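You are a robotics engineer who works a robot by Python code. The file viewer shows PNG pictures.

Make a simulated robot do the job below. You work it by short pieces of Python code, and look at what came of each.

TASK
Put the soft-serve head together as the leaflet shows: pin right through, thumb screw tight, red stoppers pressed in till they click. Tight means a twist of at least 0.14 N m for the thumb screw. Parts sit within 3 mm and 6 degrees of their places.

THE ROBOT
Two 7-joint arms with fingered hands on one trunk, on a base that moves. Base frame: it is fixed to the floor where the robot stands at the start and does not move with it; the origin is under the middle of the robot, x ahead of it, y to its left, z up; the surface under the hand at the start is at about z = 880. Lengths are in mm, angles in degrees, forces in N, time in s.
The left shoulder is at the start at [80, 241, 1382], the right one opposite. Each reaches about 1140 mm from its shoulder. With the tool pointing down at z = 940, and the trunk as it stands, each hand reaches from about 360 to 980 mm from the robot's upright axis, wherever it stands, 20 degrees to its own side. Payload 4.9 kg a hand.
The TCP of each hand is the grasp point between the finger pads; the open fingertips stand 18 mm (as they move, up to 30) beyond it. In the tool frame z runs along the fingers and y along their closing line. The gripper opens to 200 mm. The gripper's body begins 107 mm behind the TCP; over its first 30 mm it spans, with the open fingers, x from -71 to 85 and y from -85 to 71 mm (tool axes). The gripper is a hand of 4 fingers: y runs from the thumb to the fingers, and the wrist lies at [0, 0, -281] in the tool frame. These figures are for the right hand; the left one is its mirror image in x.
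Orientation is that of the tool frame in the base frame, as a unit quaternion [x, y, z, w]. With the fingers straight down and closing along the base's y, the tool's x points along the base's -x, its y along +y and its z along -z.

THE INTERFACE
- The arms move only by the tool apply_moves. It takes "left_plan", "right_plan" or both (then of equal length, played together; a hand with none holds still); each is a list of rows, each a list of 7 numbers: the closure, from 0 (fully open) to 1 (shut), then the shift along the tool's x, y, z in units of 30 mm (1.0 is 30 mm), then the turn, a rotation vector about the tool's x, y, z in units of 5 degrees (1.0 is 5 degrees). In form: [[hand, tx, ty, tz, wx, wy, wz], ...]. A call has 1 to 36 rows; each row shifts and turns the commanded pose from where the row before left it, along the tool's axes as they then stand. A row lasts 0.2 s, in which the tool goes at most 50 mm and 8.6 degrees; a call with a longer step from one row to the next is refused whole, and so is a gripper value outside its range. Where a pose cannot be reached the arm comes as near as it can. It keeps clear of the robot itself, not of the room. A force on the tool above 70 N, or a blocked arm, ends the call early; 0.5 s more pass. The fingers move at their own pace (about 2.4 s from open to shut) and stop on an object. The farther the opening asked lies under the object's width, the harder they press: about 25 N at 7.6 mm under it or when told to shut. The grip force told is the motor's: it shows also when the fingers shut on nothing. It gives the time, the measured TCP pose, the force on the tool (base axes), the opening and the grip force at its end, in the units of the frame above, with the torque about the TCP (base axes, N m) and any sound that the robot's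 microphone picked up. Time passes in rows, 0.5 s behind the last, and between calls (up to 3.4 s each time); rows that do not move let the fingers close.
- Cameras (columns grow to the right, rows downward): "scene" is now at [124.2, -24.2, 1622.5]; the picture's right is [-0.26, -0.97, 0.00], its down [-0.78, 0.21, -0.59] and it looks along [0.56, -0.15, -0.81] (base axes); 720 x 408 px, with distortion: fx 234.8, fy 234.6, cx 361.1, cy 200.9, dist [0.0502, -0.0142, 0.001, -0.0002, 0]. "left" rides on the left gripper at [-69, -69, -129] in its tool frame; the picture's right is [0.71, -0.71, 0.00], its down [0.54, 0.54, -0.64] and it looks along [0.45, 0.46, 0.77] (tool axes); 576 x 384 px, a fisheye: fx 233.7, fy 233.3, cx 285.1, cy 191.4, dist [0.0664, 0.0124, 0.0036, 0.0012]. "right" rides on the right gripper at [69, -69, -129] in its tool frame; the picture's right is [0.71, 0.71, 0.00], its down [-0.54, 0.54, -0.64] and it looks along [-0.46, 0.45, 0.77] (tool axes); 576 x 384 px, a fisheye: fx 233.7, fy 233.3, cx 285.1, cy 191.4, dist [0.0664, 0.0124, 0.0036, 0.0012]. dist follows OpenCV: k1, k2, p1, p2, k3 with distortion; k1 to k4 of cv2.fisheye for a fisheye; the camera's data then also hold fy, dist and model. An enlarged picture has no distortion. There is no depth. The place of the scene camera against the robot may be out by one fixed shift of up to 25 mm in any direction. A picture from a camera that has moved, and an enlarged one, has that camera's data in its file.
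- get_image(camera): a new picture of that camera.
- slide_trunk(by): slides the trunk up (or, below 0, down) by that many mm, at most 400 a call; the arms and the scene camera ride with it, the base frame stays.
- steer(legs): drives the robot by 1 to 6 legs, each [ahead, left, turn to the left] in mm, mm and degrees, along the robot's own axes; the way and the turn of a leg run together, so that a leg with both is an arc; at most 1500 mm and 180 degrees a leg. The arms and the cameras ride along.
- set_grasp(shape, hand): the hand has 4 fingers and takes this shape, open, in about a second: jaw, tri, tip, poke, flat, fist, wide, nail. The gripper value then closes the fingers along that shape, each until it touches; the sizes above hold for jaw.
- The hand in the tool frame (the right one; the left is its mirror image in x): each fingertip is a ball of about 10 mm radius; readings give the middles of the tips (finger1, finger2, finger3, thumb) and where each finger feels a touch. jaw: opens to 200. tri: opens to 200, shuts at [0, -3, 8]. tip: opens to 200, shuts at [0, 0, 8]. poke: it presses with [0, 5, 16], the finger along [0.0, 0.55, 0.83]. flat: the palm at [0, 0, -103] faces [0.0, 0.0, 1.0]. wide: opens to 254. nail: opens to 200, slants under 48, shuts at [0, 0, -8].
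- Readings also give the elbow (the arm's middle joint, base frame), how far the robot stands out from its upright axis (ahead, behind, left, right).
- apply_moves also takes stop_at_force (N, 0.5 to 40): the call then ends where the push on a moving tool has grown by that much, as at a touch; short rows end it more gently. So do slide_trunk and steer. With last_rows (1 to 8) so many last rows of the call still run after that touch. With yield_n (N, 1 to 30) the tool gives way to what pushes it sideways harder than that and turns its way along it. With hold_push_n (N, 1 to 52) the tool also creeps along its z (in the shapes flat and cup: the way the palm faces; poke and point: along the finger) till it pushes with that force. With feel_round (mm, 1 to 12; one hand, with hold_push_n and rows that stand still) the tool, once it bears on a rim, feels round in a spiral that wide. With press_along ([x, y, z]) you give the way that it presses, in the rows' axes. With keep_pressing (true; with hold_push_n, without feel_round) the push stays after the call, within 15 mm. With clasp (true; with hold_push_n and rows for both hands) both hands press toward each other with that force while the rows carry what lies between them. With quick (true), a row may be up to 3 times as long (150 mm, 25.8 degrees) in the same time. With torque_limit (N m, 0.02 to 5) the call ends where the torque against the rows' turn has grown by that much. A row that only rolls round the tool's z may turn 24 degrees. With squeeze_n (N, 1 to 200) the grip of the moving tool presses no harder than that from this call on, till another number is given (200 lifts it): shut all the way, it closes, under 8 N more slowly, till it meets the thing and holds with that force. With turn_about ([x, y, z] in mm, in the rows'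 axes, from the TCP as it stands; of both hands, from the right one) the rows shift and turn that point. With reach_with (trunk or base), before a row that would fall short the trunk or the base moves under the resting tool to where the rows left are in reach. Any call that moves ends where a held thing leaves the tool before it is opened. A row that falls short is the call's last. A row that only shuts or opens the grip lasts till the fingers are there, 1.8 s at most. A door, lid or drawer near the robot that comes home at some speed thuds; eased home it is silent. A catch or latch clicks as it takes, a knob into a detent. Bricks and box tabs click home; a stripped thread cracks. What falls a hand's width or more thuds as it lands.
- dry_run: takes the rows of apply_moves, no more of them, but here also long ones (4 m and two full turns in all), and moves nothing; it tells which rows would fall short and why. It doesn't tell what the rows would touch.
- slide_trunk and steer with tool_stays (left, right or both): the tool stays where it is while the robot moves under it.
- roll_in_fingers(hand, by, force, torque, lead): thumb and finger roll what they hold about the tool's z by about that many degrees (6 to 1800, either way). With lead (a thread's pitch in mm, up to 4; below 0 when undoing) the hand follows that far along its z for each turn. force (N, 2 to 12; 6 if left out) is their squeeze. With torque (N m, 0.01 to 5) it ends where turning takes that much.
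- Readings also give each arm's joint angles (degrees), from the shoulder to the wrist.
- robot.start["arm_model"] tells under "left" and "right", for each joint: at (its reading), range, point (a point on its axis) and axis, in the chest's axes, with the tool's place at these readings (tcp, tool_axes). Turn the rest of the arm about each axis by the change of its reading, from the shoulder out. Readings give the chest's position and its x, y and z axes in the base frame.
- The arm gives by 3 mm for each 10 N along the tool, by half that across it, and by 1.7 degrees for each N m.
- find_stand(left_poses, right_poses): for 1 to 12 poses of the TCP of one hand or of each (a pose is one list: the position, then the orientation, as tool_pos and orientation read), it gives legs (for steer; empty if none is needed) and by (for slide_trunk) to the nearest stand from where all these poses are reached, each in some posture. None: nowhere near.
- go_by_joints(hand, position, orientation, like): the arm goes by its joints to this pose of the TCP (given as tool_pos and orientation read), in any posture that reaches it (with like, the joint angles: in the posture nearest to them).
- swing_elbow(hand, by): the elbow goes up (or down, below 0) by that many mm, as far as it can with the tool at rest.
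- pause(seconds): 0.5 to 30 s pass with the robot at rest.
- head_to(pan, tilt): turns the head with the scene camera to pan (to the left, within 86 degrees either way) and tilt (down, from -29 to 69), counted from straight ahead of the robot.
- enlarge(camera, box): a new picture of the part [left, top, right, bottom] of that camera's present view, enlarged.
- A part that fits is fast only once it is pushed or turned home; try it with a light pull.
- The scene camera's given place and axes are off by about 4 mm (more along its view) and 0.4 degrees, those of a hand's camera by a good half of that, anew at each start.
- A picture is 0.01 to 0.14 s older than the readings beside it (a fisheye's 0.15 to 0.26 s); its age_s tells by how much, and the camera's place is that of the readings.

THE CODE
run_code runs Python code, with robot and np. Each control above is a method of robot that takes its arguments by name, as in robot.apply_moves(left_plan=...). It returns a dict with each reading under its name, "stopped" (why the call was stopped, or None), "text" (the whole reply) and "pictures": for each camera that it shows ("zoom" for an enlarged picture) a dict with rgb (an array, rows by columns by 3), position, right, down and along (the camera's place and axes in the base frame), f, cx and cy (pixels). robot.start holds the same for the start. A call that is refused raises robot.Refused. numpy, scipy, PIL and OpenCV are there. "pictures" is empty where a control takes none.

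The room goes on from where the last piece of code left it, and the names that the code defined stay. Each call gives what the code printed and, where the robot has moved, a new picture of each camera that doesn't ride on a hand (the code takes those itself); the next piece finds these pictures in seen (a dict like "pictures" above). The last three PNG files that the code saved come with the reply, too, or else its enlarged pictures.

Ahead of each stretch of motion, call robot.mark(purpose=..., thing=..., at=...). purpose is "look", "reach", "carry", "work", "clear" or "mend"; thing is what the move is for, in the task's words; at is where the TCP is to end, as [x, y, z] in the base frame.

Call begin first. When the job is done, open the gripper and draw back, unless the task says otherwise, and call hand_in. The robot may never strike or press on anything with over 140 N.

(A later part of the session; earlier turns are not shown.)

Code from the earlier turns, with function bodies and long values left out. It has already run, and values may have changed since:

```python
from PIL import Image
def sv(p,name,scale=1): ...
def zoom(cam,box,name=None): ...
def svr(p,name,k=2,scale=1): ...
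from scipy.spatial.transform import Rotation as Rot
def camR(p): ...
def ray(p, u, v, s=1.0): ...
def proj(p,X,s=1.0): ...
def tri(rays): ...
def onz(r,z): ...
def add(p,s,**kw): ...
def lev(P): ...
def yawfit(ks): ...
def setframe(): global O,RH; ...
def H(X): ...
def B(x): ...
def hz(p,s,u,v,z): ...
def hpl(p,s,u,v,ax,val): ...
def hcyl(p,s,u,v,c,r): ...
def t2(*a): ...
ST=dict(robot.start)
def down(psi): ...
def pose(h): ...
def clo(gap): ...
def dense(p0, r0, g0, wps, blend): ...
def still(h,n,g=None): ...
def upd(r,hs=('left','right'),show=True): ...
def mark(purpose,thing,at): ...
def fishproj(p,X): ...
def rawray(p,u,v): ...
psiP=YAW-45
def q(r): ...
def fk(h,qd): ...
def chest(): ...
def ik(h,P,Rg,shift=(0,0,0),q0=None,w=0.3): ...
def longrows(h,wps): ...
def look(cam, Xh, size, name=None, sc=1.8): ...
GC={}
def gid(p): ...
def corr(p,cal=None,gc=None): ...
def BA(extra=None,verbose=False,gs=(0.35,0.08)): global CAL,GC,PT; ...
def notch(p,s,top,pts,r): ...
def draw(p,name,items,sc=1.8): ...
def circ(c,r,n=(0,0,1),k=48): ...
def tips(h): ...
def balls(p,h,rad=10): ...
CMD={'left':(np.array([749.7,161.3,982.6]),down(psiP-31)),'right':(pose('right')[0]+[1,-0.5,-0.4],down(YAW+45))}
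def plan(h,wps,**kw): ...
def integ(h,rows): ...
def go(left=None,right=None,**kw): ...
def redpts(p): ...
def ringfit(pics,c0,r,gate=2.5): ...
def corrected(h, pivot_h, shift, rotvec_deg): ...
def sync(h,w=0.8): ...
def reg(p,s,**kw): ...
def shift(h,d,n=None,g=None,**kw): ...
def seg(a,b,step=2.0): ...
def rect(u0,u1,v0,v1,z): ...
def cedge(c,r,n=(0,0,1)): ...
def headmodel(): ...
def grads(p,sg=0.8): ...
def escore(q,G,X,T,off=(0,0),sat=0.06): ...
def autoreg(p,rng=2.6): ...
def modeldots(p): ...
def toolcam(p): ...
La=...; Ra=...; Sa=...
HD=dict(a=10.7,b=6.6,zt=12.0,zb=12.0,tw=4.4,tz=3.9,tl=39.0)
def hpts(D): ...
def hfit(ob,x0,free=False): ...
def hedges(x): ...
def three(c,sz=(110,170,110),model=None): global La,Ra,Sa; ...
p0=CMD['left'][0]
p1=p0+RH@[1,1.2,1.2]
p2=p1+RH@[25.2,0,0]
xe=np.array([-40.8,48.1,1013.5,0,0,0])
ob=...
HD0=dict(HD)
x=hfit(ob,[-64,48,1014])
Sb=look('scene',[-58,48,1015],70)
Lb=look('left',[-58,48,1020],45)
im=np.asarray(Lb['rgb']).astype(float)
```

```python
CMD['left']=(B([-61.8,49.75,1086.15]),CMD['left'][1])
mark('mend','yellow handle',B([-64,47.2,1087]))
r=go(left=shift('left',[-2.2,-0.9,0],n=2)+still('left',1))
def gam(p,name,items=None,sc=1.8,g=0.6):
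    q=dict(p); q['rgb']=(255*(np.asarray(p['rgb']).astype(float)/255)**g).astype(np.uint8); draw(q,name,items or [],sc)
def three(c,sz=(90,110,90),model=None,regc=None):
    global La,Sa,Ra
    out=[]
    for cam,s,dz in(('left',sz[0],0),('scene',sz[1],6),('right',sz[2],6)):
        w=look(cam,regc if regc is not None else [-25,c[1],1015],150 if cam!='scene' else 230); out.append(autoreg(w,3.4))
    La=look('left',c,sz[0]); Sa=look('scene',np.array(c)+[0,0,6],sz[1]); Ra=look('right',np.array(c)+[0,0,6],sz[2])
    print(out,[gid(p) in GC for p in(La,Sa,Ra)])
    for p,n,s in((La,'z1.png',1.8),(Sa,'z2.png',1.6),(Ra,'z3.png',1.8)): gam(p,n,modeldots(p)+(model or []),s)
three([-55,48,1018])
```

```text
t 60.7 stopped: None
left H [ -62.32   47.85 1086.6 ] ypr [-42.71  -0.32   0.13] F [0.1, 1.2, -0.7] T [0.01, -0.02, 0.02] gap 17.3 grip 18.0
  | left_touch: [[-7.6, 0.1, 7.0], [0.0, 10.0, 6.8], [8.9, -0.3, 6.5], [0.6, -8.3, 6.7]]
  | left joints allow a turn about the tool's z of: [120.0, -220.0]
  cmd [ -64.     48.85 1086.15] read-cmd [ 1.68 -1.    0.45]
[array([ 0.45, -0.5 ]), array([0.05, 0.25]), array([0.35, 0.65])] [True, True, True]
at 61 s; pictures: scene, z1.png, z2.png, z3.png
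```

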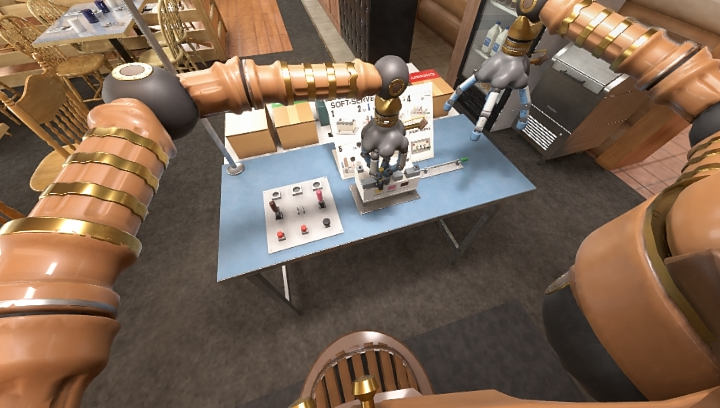

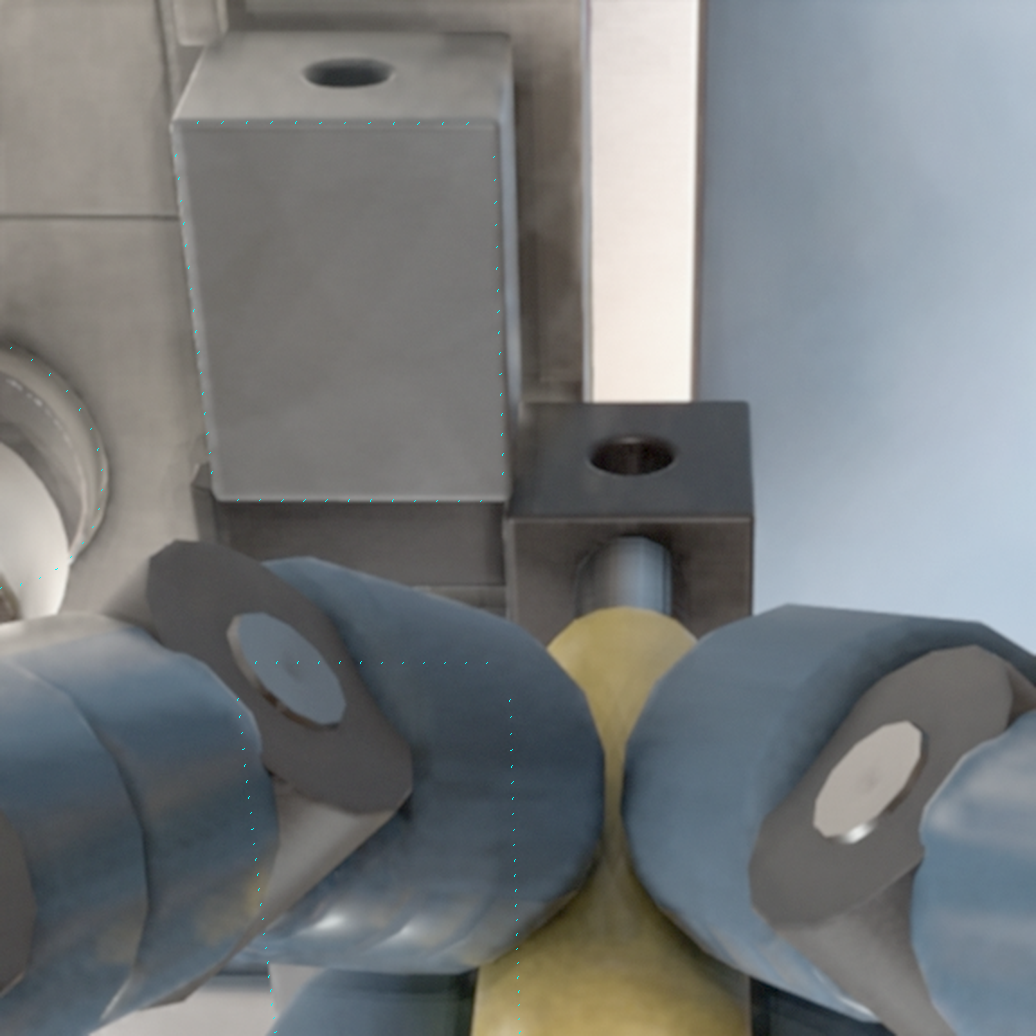

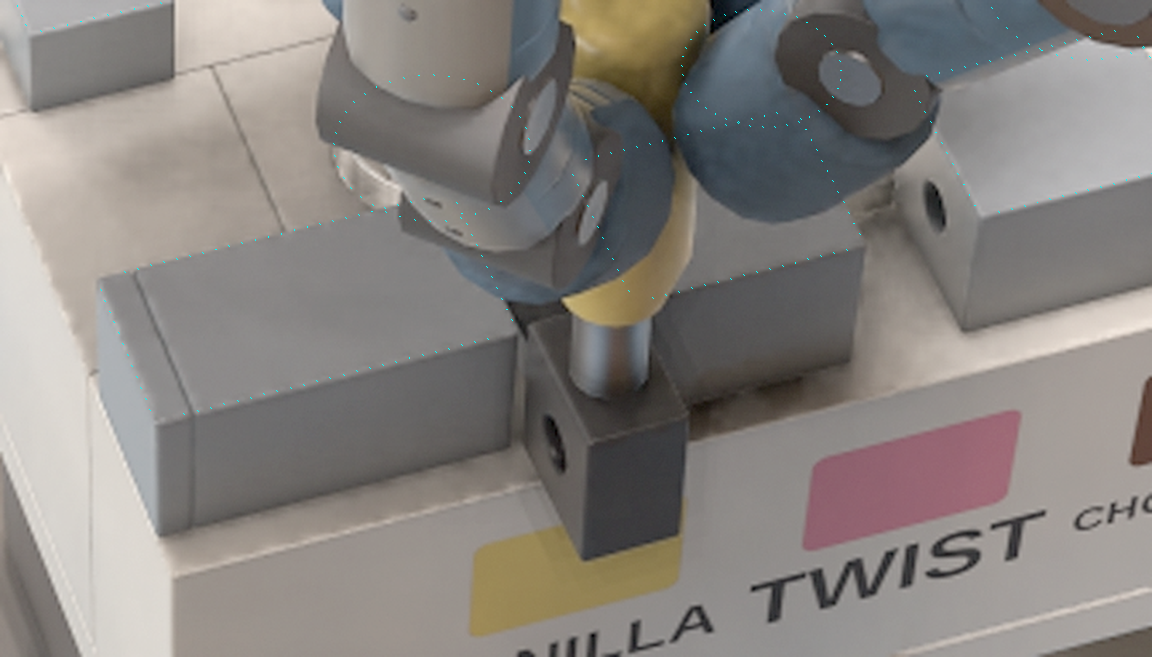

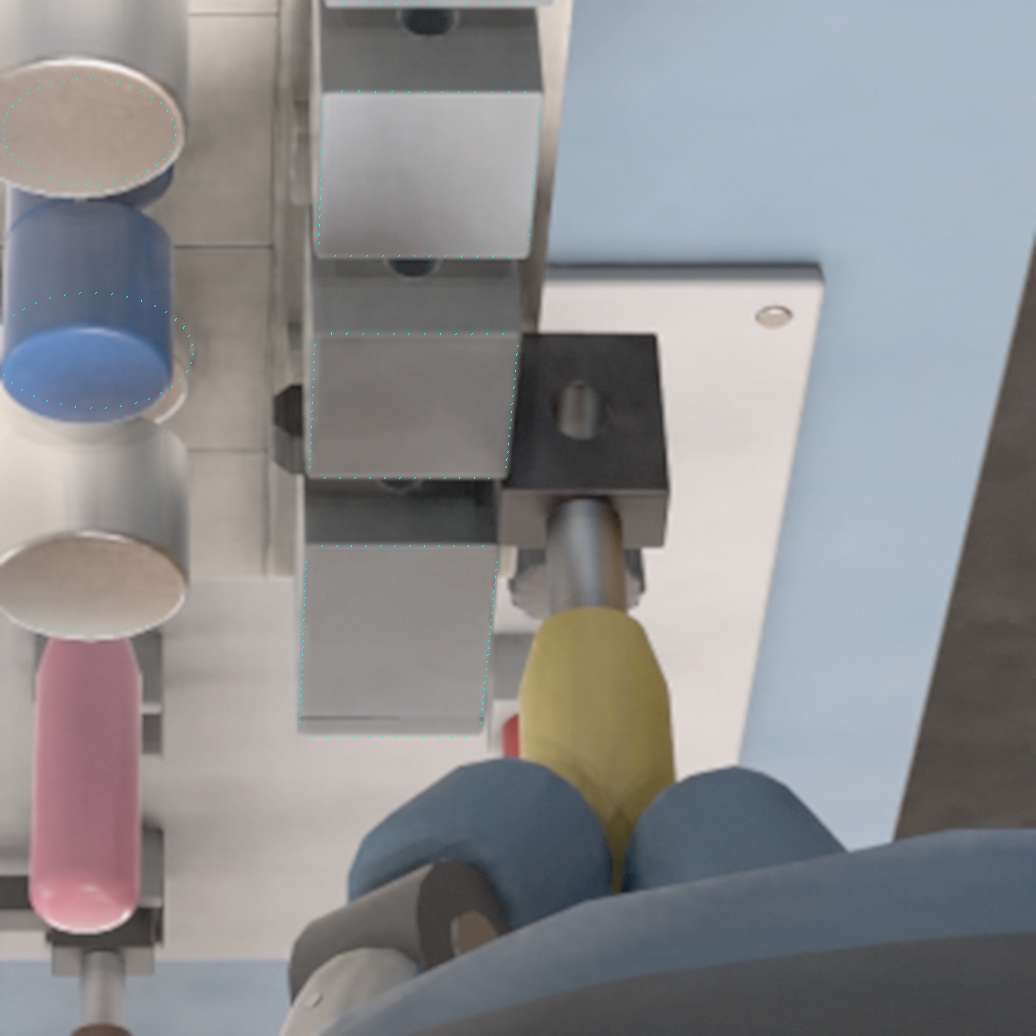

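```python
ob=[(La,1.8,dict(bbr=(520,402),bfr=(749,402),tbr=(507,518),tfr=(753,518),holeR=(632,455))),
 (Ra,1.8,dict(bfr=(656,335),tfr=(668,490),tfl=(664,546),tbl=(499,545),holeR=(580,410))),
 (Sa,1.6,dict(tfr=(688,415),tfl=(589,441),bfl=(584,561),bfr=(681,535),holeL=(554,444),tbl=(529,326)))]
x=hfit(ob,[-64,48,1014]); x2=hfit(ob,[-64,48,1014],True)
print('lug1 corner',hpl(Sa,1.6,516,333,0,-53.6),hpl(Sa,1.6,510,447,0,-53.6),'lug2 right',hpl(Sa,1.6,864,248,0,-53.6),hpl(Sa,1.6,850,360,0,-53.6),'lug 3 left',hpl(Sa,1.6,981,218,0,-53.6),hpl(Sa,1.6,967,331,0,-53.6))
```

```text
hub [ -64.44   47.38 1014.03] rot(u,v,z) [-0.99  1.46  0.69] rms px 2.22
{'a': np.float64(10.611465521969414), 'b': np.float64(6.703192180159072), 'zt': np.float64(11.779010539767782), 'zb': np.float64(11.407687344072599), 'tw': np.float64(4.904722251741135), 'tz': np.float64(3.5278421297003764), 'tl': np.float64(37.6185212755643)}
hub [ -64.45   47.5  1014.41] rot(u,v,z) [-0.88  1.58  0.86] rms px 1.94
lug1 corner [ -53.6    56.35 1025.04] [ -53.6    56.08 1001.92] lug2 right [ -53.6     8.42 1024.76] [ -53.6     8.21 1002.24] lug 3 left [ -53.6    -7.89 1024.96] [ -53.6    -8.5  1002.15]
at 61 s; pictures: none, as the robot has not moved
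```

```python
p1,r1=corrected('left',x2[:3],[1.0,0.25,0],[0.4,-1.3,-0.5])
p2=p1+RH@[22.8,0,0]
mark('carry','yellow handle',p2)
r=go(left=plan('left',[(p1,r1,None)],n=2)+plan('left',[(p2,None,None)],start=(p1,r1),vmax=4.5,acc=3,vend=1.5)+still('left',2),stop_at_force=2.5)
xe=np.array([-40.8,48.1,1013.8,0,0,0])
three([-35,48,1018],model=hedges(xe))
```

```text
t 62.9 stopped: None
left H [ -42.05   46.85 1087.3 ] ypr [-43.59  -0.83   1.32] F [-0.2, -0.1, -0.1] T [-0.01, -0.03, -0.01] gap 17.1 grip 16.9
  | left_mean force: [0.02, 0.18, -0.16]
  | left_touch: [[-9.7, -0.5, 6.5], [-0.4, 10.8, 6.4], [10.3, -0.1, 6.9], [-0.3, -7.3, 7.2]]
  | right_mean force: [-0.06, -0.27, -0.06]
  | left joints allow a turn about the tool's z of: [120.0, -220.0]
  cmd [ -41.84   48.58 1086.18] read-cmd [-0.21 -1.73  1.12]
[array([0.4, 2.8]), array([0.15, 0.25]), array([0.3 , 0.65])] [True, True, True]
at 63 s; pictures: scene, z1.png, z2.png, z3.png
```

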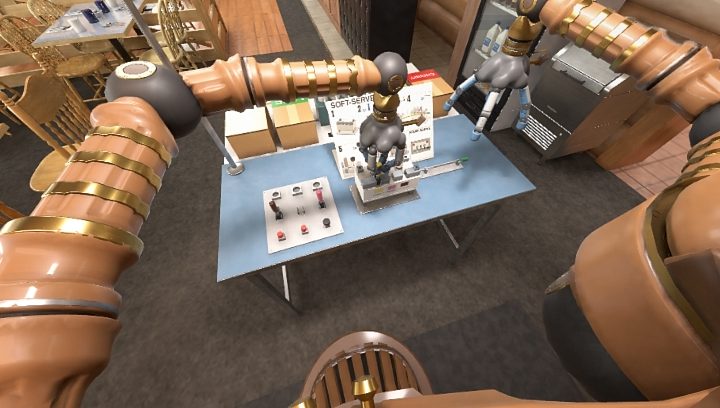

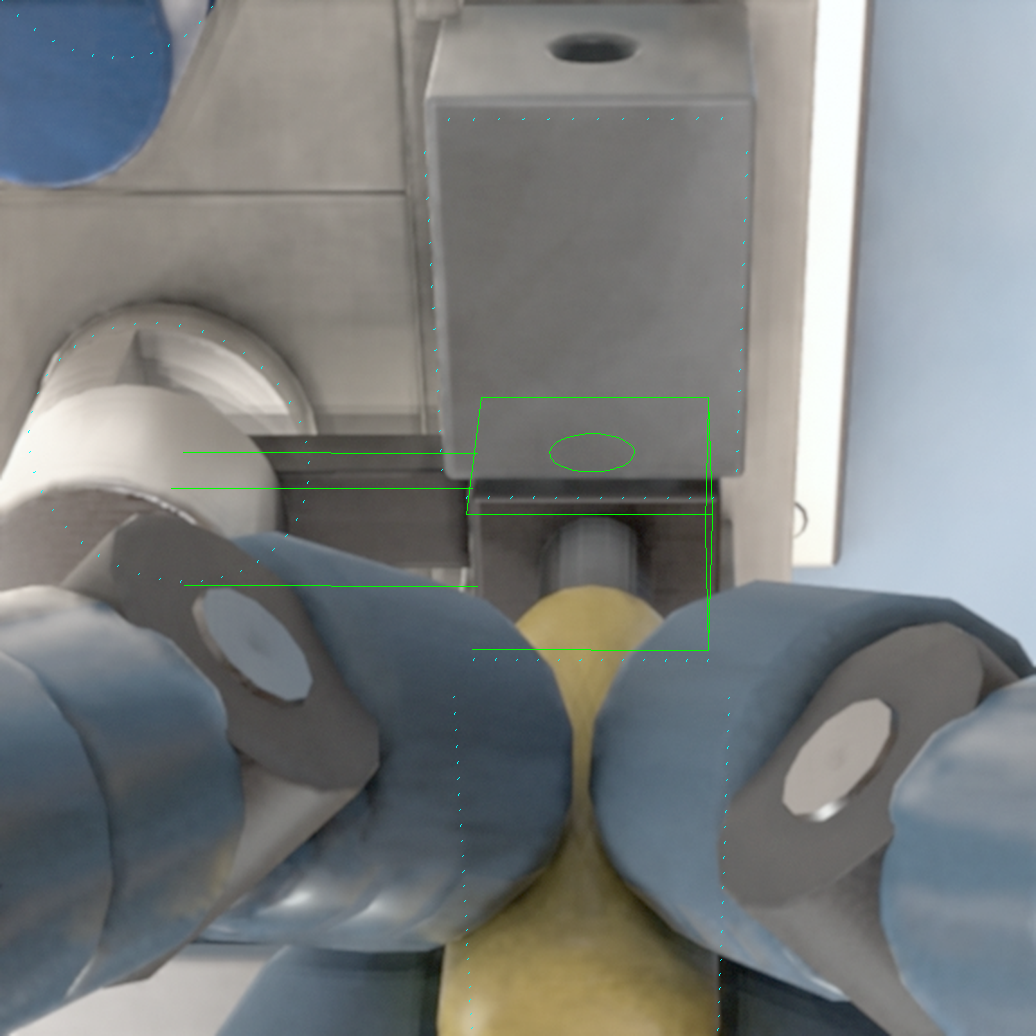

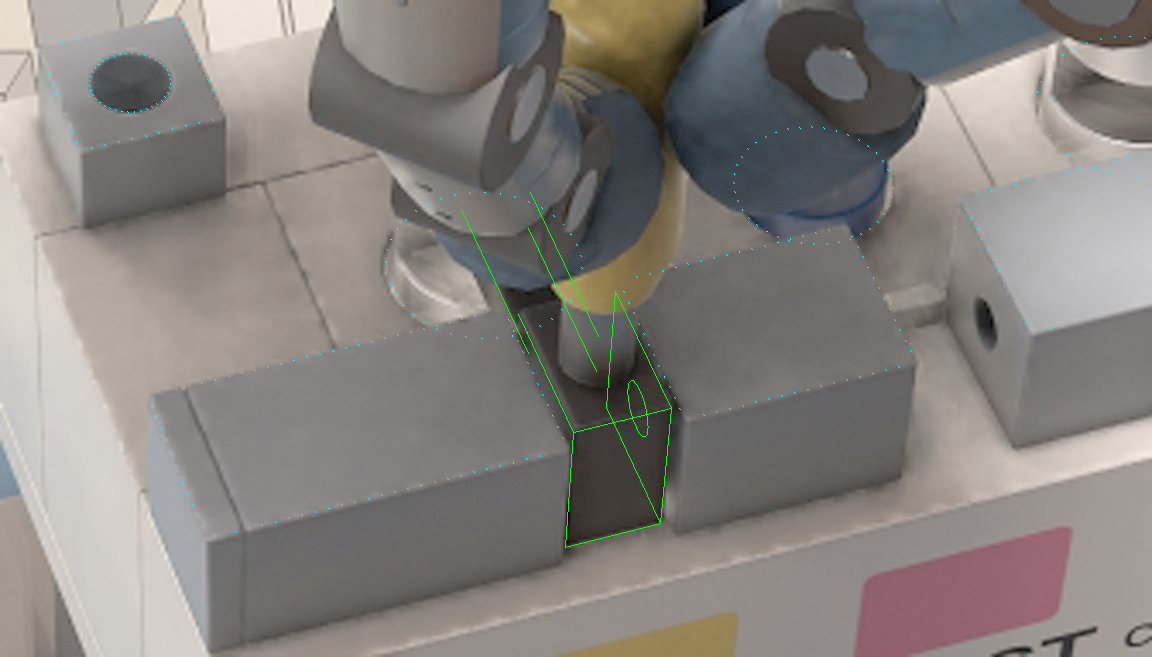

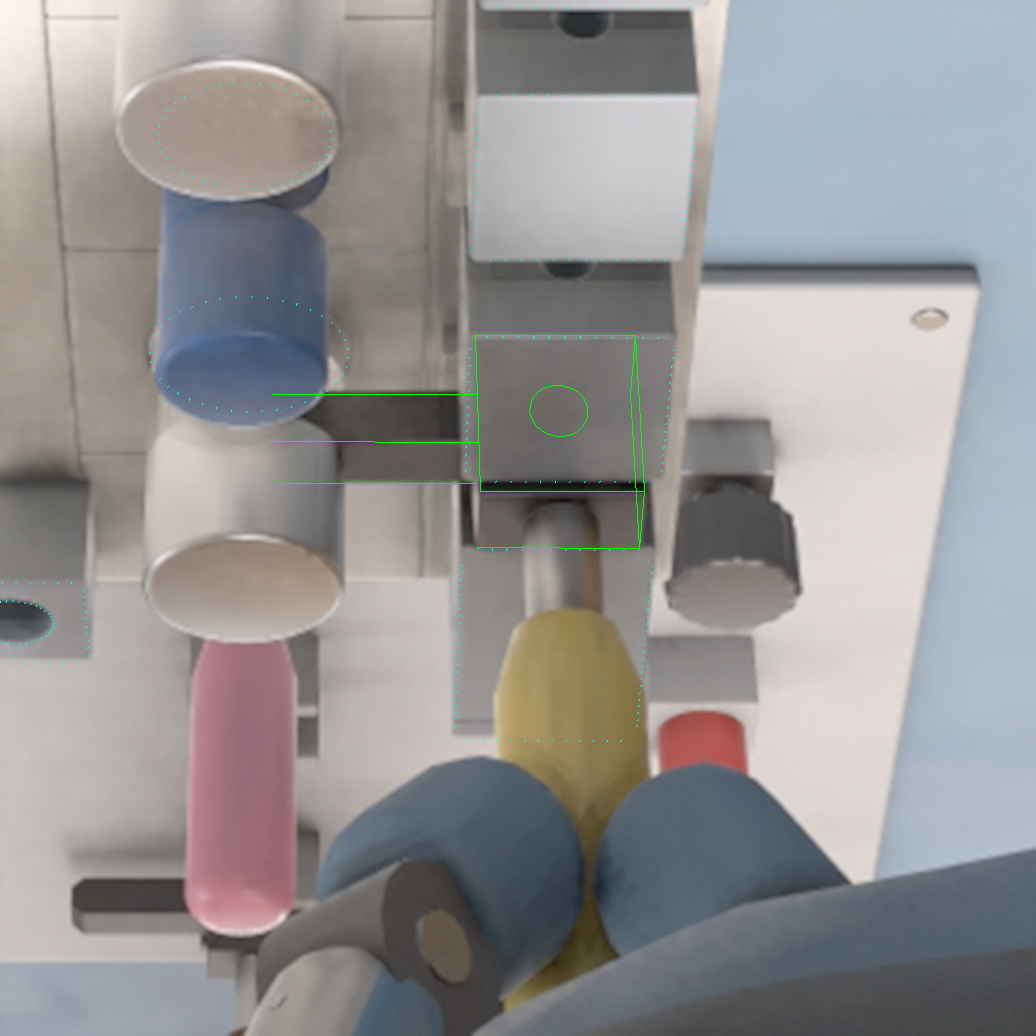

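```python
c0=H(CMD['left'][0])
mark('clear','yellow handle',B(c0+[0,0,40]))
r=go(left=shift('left',[0,0,-0.7],n=1)+still('left',2,clo(30)))
g=H(PT['pink']); print(g)
mark('reach','pink handle',B([g[0],g[1],974]))
wps=[(B(c0+[0,0,22]),None,None),(B(c0+[0,0,52]),None,clo(40)),(B([g[0],g[1]-40,1110]),down(psiP),None),(B([g[0]+.8,g[1],1030]),None,None),(B([g[0]+.8,g[1],972.5]),None,None)]
r=go(left=plan('left',wps,acc=9,blend=[0,25,45,20])+still('left',1,clo(40)))
L2=toolcam(look('left',[g[0]+5,g[1],940],125)); t,rr=pose('left')
draw(L2,'z1.png',[([t+rr.apply([0,0,z])],'red') for z in(-3,64)]+[(circ(np.r_[t[:2],976.8],7),'lime')])
Ra=look('right',[-25,48,1030],100,'z3.png'); Sa=look('scene',[-25,40,1040],200,'z2.png')
```

```text
t 64.4 stopped: None
left H [ -40.96   46.51 1086.  ] ypr [-43.59  -0.83   1.32] F [-0.9, -0.3, 0.1] T [0.0, 0.0, 0.0] gap 30.1 grip 0.0
  | left_mean force: [0.01, -0.32, -0.3]
  | right_mean force: [0.3, -0.01, -0.14]
  | left joints allow a turn about the tool's z of: [120.0, -220.0]
  cmd [ -41.84   48.58 1085.48] read-cmd [ 0.88 -2.07  0.52]
[  4.86 249.52 976.66]
t 67.5 stopped: None
left H [  6.18 250.42 971.2 ] ypr [-42.56  -0.17   0.19] F [-0.8, -0.8, -0.2] T [0.02, 0.01, 0.02] gap 39.8 grip 0.1
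  | left joints allow a turn about the tool's z of: [110.0, -230.0]
  cmd [  5.66 249.52 972.5 ] read-cmd [ 0.52  0.89 -1.3 ]
at 67 s; pictures: scene, z1.png, z3.png, z2.png
```

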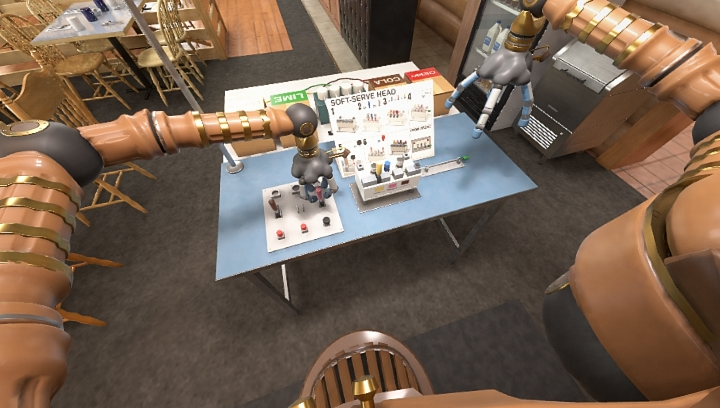

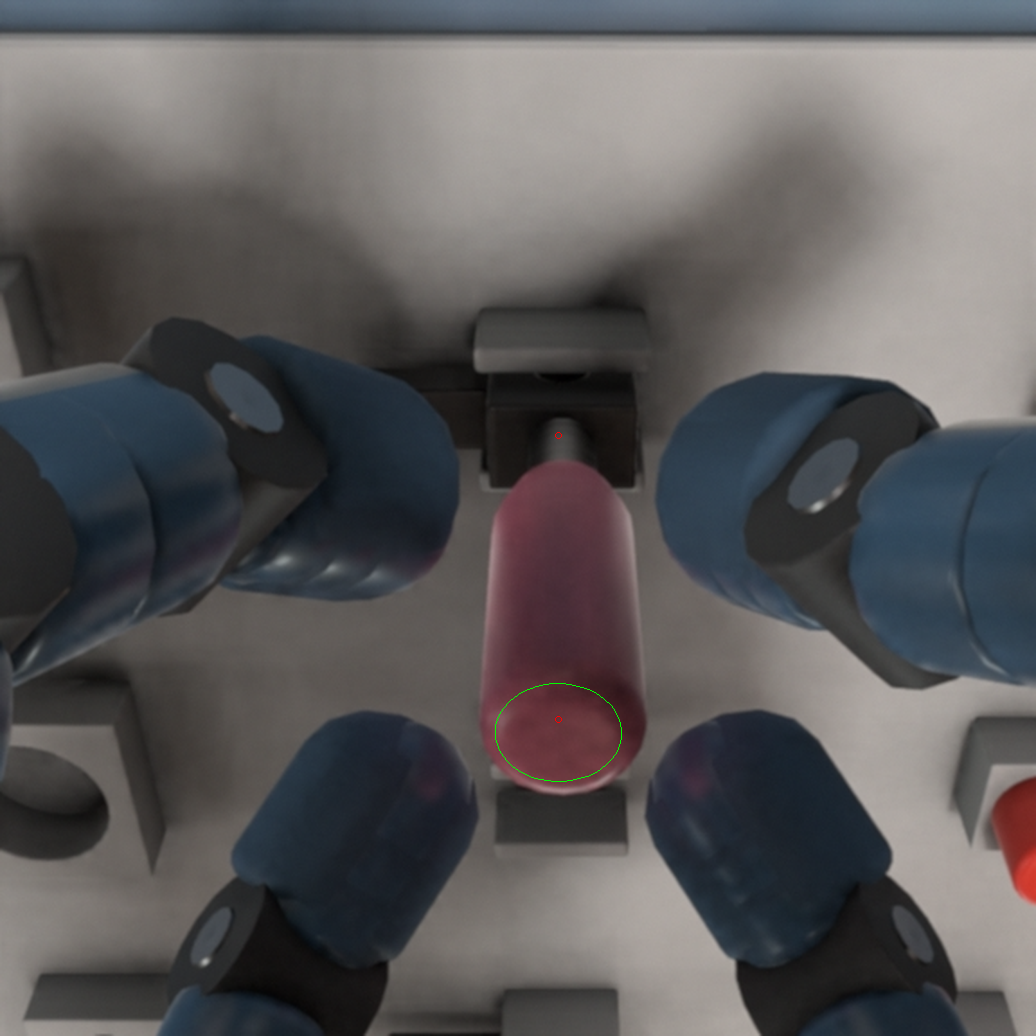

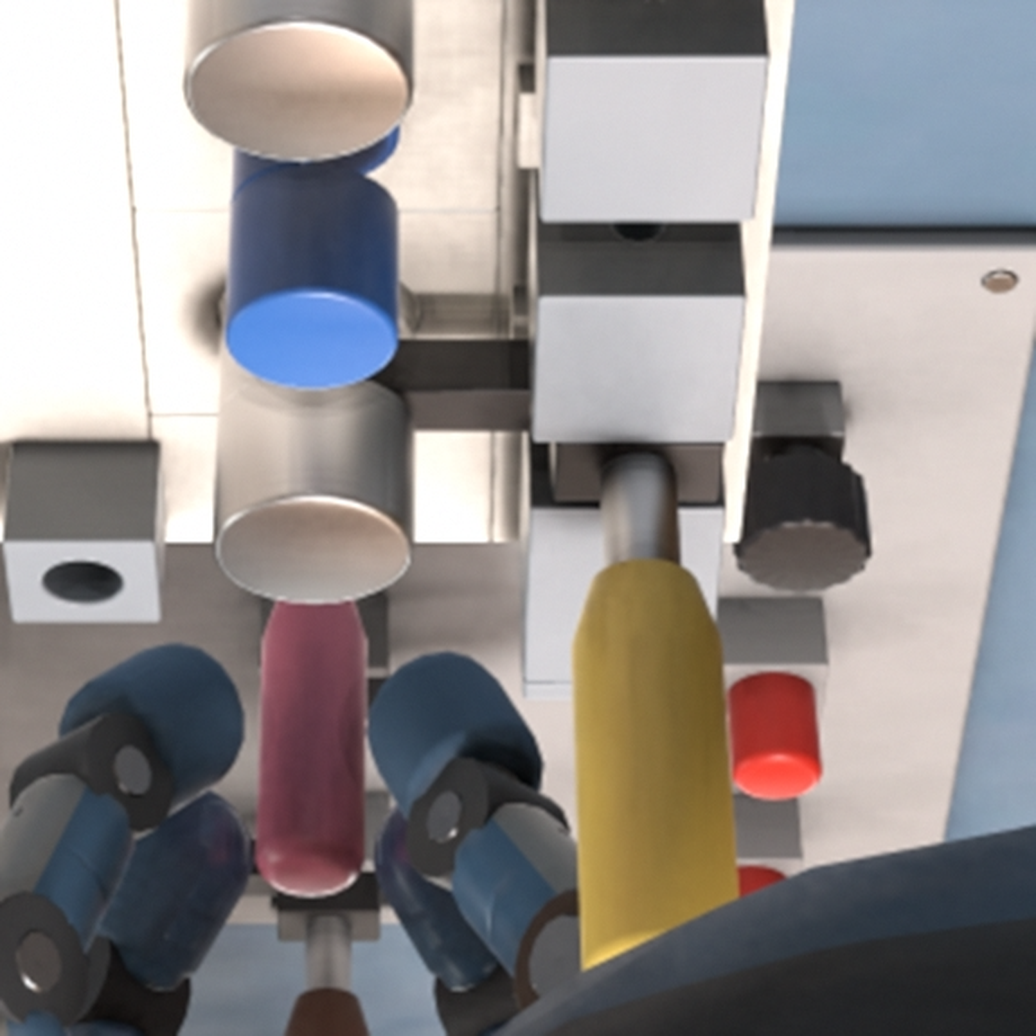

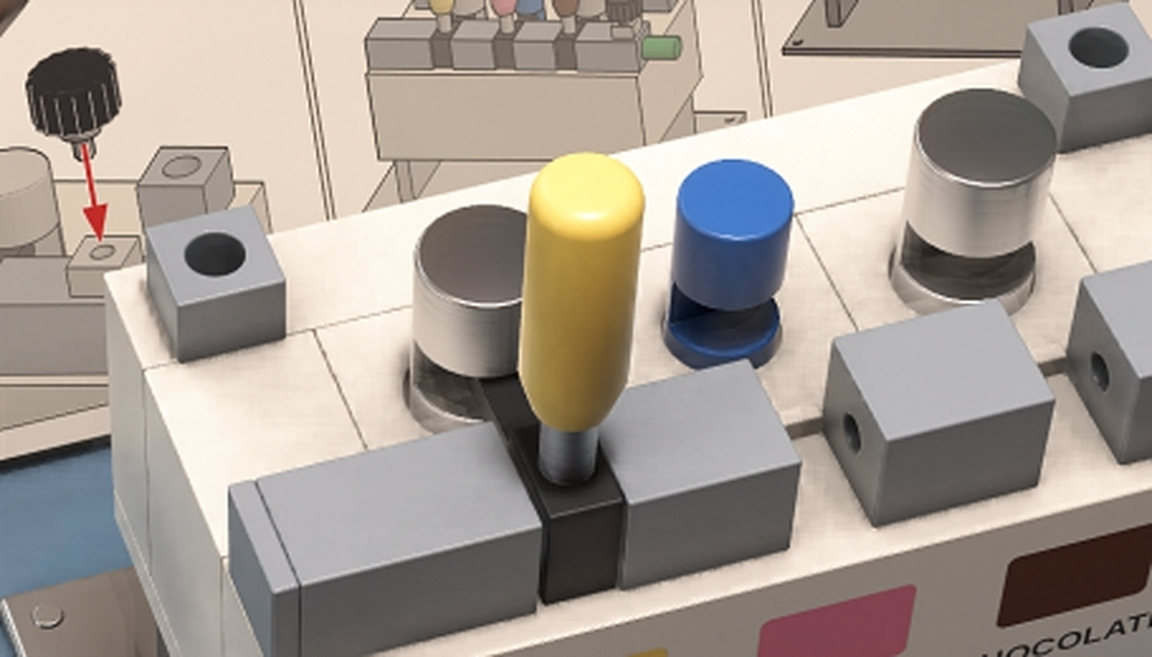

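```python
t,rr=La['tool']
def toolray(p,s,u,v,t,rr):
    o,d=ray(corr(p),u,v,s); return rr.inv().apply(o-t),rr.inv().apply(d)
a=toolray(toolcam(La),1.8,838,759,t,rr); b=toolray(Sa,1.6,837,74,t,rr)
# the finger at head azimuth 225 is the thumb (tool -y); its screws lie at tool x=+-w
for w in(9,11,12,13,15):
    pa=a[0]+a[1]*(-w-a[0][0])/a[1][0]; pb=b[0]+b[1]*(w-b[0][0])/b[1][0]; print(w,pa,pb)
Sb=look('scene',[5,250,1000],260); sv(Sb,'z2.png',1.6)
Rb=look('right',[5,250,1000],170); sv(Rb,'z3.png',1.8)
```

```text
9 [ -9.   -29.38 -13.98] [  9.   -40.94 -57.71]
11 [-11.   -30.72 -17.65] [ 11.   -41.57 -59.75]
12 [-12.   -31.39 -19.48] [ 12.   -41.89 -60.77]
13 [-13.   -32.05 -21.31] [ 13.   -42.2  -61.79]
15 [-15.   -33.39 -24.98] [ 15.   -42.84 -63.83]
at 67 s; pictures: z2.png, z3.png
```

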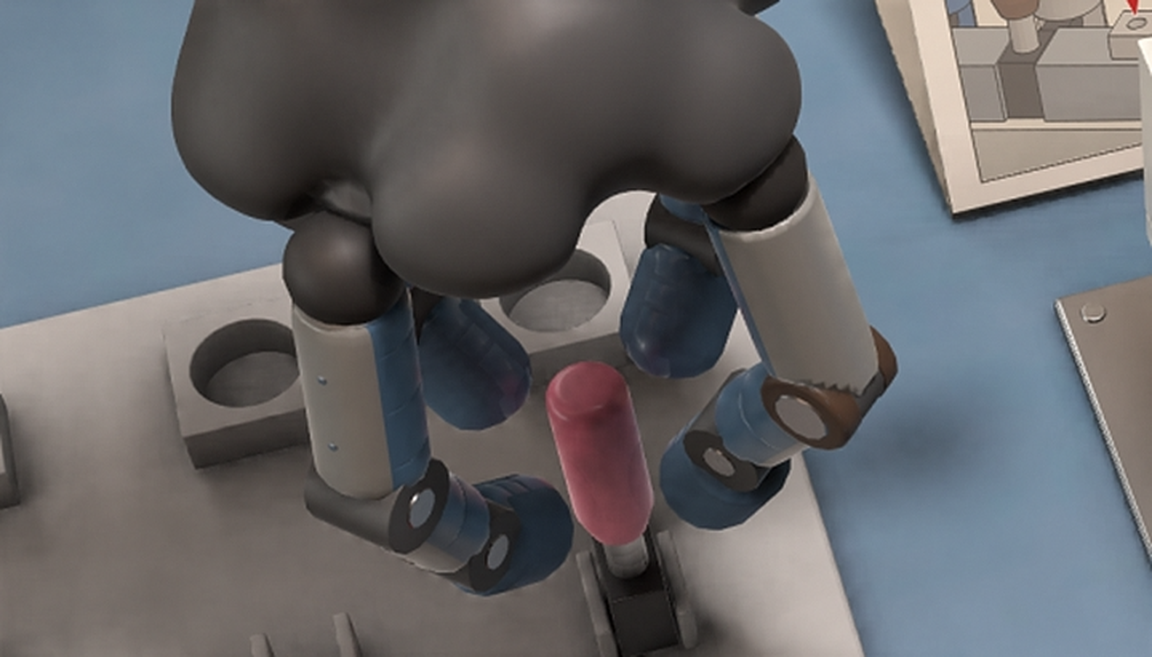

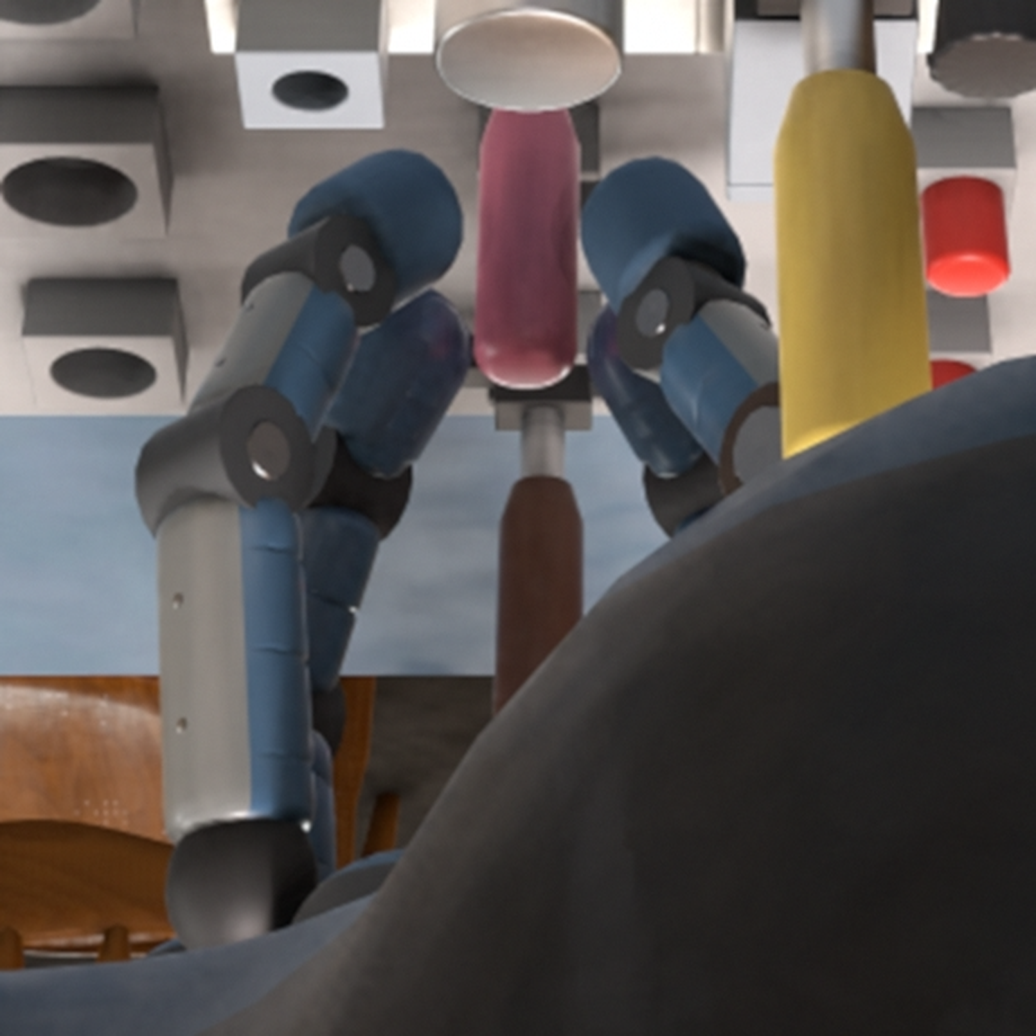

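```python
t,rr=pose('left'); th=H(t)
def onside(p,s,u,v,az,side,w):
    o,d=ray(corr(p),u,v,s); o=H(o)-th; d=d@RH
    e=np.array([np.cos(np.radians(az)),np.sin(np.radians(az)),0]); n=np.array([np.cos(np.radians(side)),np.sin(np.radians(side)),0])
    X=o+d*(w-o@n)/(d@n); return np.array([X@e,X[2]])
for w in(10,12,14):
    print(w,'DIP',onside(Sb,1.6,717,461,225,135,w),onside(Rb,1.8,652,312,225,315,w),onside(Rb,1.8,357,268,315,225,w),onside(toolcam(L2),1.8,823,475,225,315,w),'PIP',onside(Sb,1.6,800,417,225,135,w),onside(Rb,1.8,268,450,315,225,w))
```

```text
10 DIP [44.14 16.16] [43.69 15.26] [49.17  9.48] [43.1  14.91] PIP [69.4  46.54] [66.02 47.  ]
12 DIP [45.91 19.54] [45.66 16.69] [50.89 10.86] [44.02 18.61] PIP [71.04 49.76] [67.66 48.22]
14 DIP [47.68 22.91] [47.63 18.12] [52.61 12.23] [44.93 22.32] PIP [72.67 52.97] [69.31 49.44]
at 67 s; pictures: none, as the robot has not moved
```

```python
HD.update(a=10.7,b=6.75,zt=11.9,zb=11.3,tw=4.8,tz=3.5,tl=37.6)
def hsamples(cam,inslot=False):
    a,b,zt,zb,tw,tz,tl=[HD[k] for k in('a','b','zt','zb','tw','tz','tl')]
    if cam=='scene': Ls=[[(-a,-b,zt),(-a,b,zt)],[(-a,b,zt),(-a,b,-zb)],[(-a,b,-zb),(-a,-b,-zb)],[(-a,-b,zt),(-a,-b,-zb)],[(-a,b,-zb),(a,b,-zb)],[(-a,b,zt),(a,b,zt)],[(a,b,zt),(a,b,-zb)],[(-a,-b,zt),(0,-b,zt)]]
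    else:
        Ls=[[(a,-b,-zb),(-a,-b,-zb)],[(a,-b,zt),(-a,-b,zt)],[(a,-b,-zb),(a,-b,zt)],[(-a,-b,-zb),(-a,-b,zt)],[(-a,-b,zt),(-a,b,zt)],[(a,-b,zt),(a,b,zt)]]
        if cam=='right': Ls+=[[(-a,b,zt),(-5,b,zt)],[(a,b,zt),(5,b,zt)]]
        if not inslot: Ls+=[[(a,-tw,-tz),(tl,-tw,-tz)],[(a,-tw,tz),(tl,-tw,tz)]]+([[(a,tw,tz),(tl,tw,tz)]] if cam=='right' else [])
    X=[];T=[]
    for p,q_ in Ls:
        p=np.array(p,float);q_=np.array(q_,float);n=max(4,int(np.linalg.norm(q_-p)/1.5));t=np.linspace(.1,.9,n)[:,None];X.append(p+(q_-p)*t);T.append(np.tile((q_-p)/np.linalg.norm(q_-p),(n,1)))
    t=np.linspace(0,2*np.pi,16,endpoint=False); X.append(np.stack([3.8*np.cos(t),0*t+(b if cam=='scene' else -b),3.8*np.sin(t)],1)); T.append(np.stack([-np.sin(t),0*t,np.cos(t)],1))
    return np.vstack(X),np.vstack(T)
from scipy.optimize import minimize
def autofit(pics,samples,x0,rng=3.0,step=0.75,rot=True):
    D=[]
    for p in pics:
        q_=corr(p); px=p['f']/np.dot(B(x0[:3])-q_['position'],q_['along'])
        D.append((q_,grads(p,max(0.8,0.45*px)),grads(p,max(0.7,0.15*px)),*samples(p['cam']),np.sqrt(px)))
    def sc(x,lv):
        Rr=Rot.from_rotvec(np.radians(x[3:6])).as_matrix()
        return sum(w*escore(q_,G[lv],B(x[:3]+X@Rr.T),T@Rr.T@RH.T) for q_,*G,X,T,w in D)
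    g=np.arange(-rng,rng+1e-6,step); x0=np.array(x0,float)
    C=[x0+[i,j,k,0,0,0] for i in g for j in g for k in g]; S=np.array([sc(c,0) for c in C]); x=C[int(S.argmax())]
    n=6 if rot else 3
    for lv,s in((0,.5),(1,.25)):
        f=lambda y:-sc(np.r_[y,x0[n:]],lv)+(0.15*np.sum((y[3:]-x0[3:n])**2) if rot else 0)
        y=minimize(f,x[:n],method='Nelder-Mead',options=dict(initial_simplex=x[:n]+np.vstack([np.zeros(n),np.diag([s]*3+[2*s]*3)[:n,:n]]),xatol=.02,fatol=1e-3,maxfev=700)).x; x=np.r_[y,x0[n:]]
    print('fit',x); return x
def show3(items,g=0.6):
    for p,n,s in((La,'z1.png',1.8),(Sa,'z2.png',1.6),(Ra,'z3.png',1.8)): gam(p,n,modeldots(p)+items,s,g)
r=go(left=shift('left',[-0.4,0,0.8],n=1,g=clo(30))+still('left',3,clo(5)))
if 14<ST['left_finger_gap']<20:
    c0=H(CMD['left'][0])
    wps=[(B(c0+[0,0,30]),None,None),(B(c0+[-45,-10,130]),None,None),(B([-112,110,1120]),None,None),(B([-110,1,1116]),None,None),(B([-103,1,1088]),None,None)]
    mark('carry','pink handle',B([-103,0,1088]))
    r=go(left=plan('left',wps,acc=9,blend=[0,45,40,20])+still('left',2))
    three([-75,0,1018],sz=(120,150,110))
    x=autofit([La,Sa,Ra],hsamples,np.r_[H(pose('left')[0])+[0.3,0,-71],0,0,0],rng=3.75); show3(hedges(x))
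```

```text
t 69.4 stopped: None
left H [  4.9  250.87 971.9 ] ypr [-42.56  -0.17   0.19] F [1.0, 0.2, 0.3] T [0.0, -0.03, -0.01] gap 20.4 grip 25.0
  | left_mean force: [0.08, 0.22, -0.04]
  | left_touch: [[-9.0, 0.8, 6.0], [-0.2, 9.4, 5.7], [9.1, -0.3, 6.1], [0.5, -10.8, 6.0]]
  | right_mean force: [0.17, 0.26, -0.14]
  | left joints allow a turn about the tool's z of: [110.0, -230.0]
  cmd [  5.26 249.52 973.3 ] read-cmd [-0.37  1.35 -1.4 ]
at 69 s; pictures: scene
```

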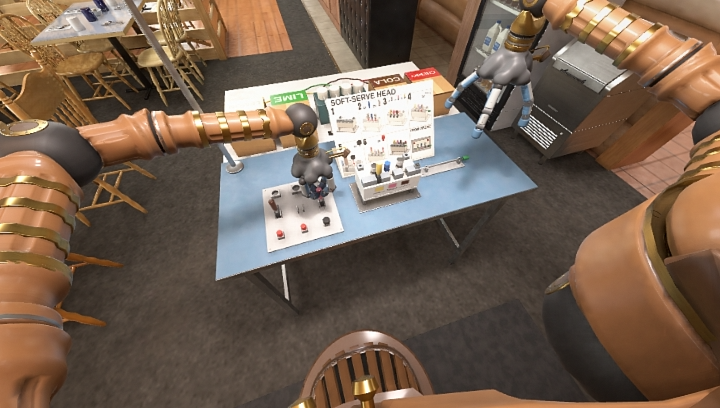

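```python
c0=H(CMD['left'][0])
wps=[(B(c0+[0,0,30]),None,None),(B(c0+[-45,-10,130]),None,None),(B([-112,110,1120]),None,None),(B([-110,1,1116]),None,None),(B([-103,1,1088]),None,None)]
mark('carry','pink handle',B([-103,0,1088]))
r=go(left=plan('left',wps,acc=9,blend=[0,45,40,20])+still('left',2))
three([-75,0,1018],sz=(120,150,110))
x=autofit([La,Sa,Ra],hsamples,np.r_[H(pose('left')[0])+[0.3,0,-71],0,0,0],rng=3.75); show3(hedges(x))
```

```text
t 72.7 stopped: None
left H [-102.76   -0.6  1089.2 ] ypr [-42.56  -0.17   0.19] F [0.7, 0.3, -0.4] T [-0.02, -0.04, -0.04] gap 20.4 grip 25.1
  | left_mean force: [-0.01, -0.11, -0.61]
  | left_touch: [[-8.5, 0.3, 5.4], [0.0, 9.1, 6.1], [9.4, 0.1, 6.8], [0.2, -10.4, 6.1]]
  | right_mean force: [0.14, 0.05, -0.28]
  | left joints allow a turn about the tool's z of: [130.0, -210.0]
  cmd [-103.    1. 1088.] read-cmd [ 0.24 -1.6   1.2 ]
[array([0.9 , 1.35]), array([0.2, 0.1]), array([0.25, 0.45])] [True, True, True]
fit [-101.64   -0.26 1017.26    1.42    0.48    0.11]
at 73 s; pictures: scene, z1.png, z2.png, z3.png
```

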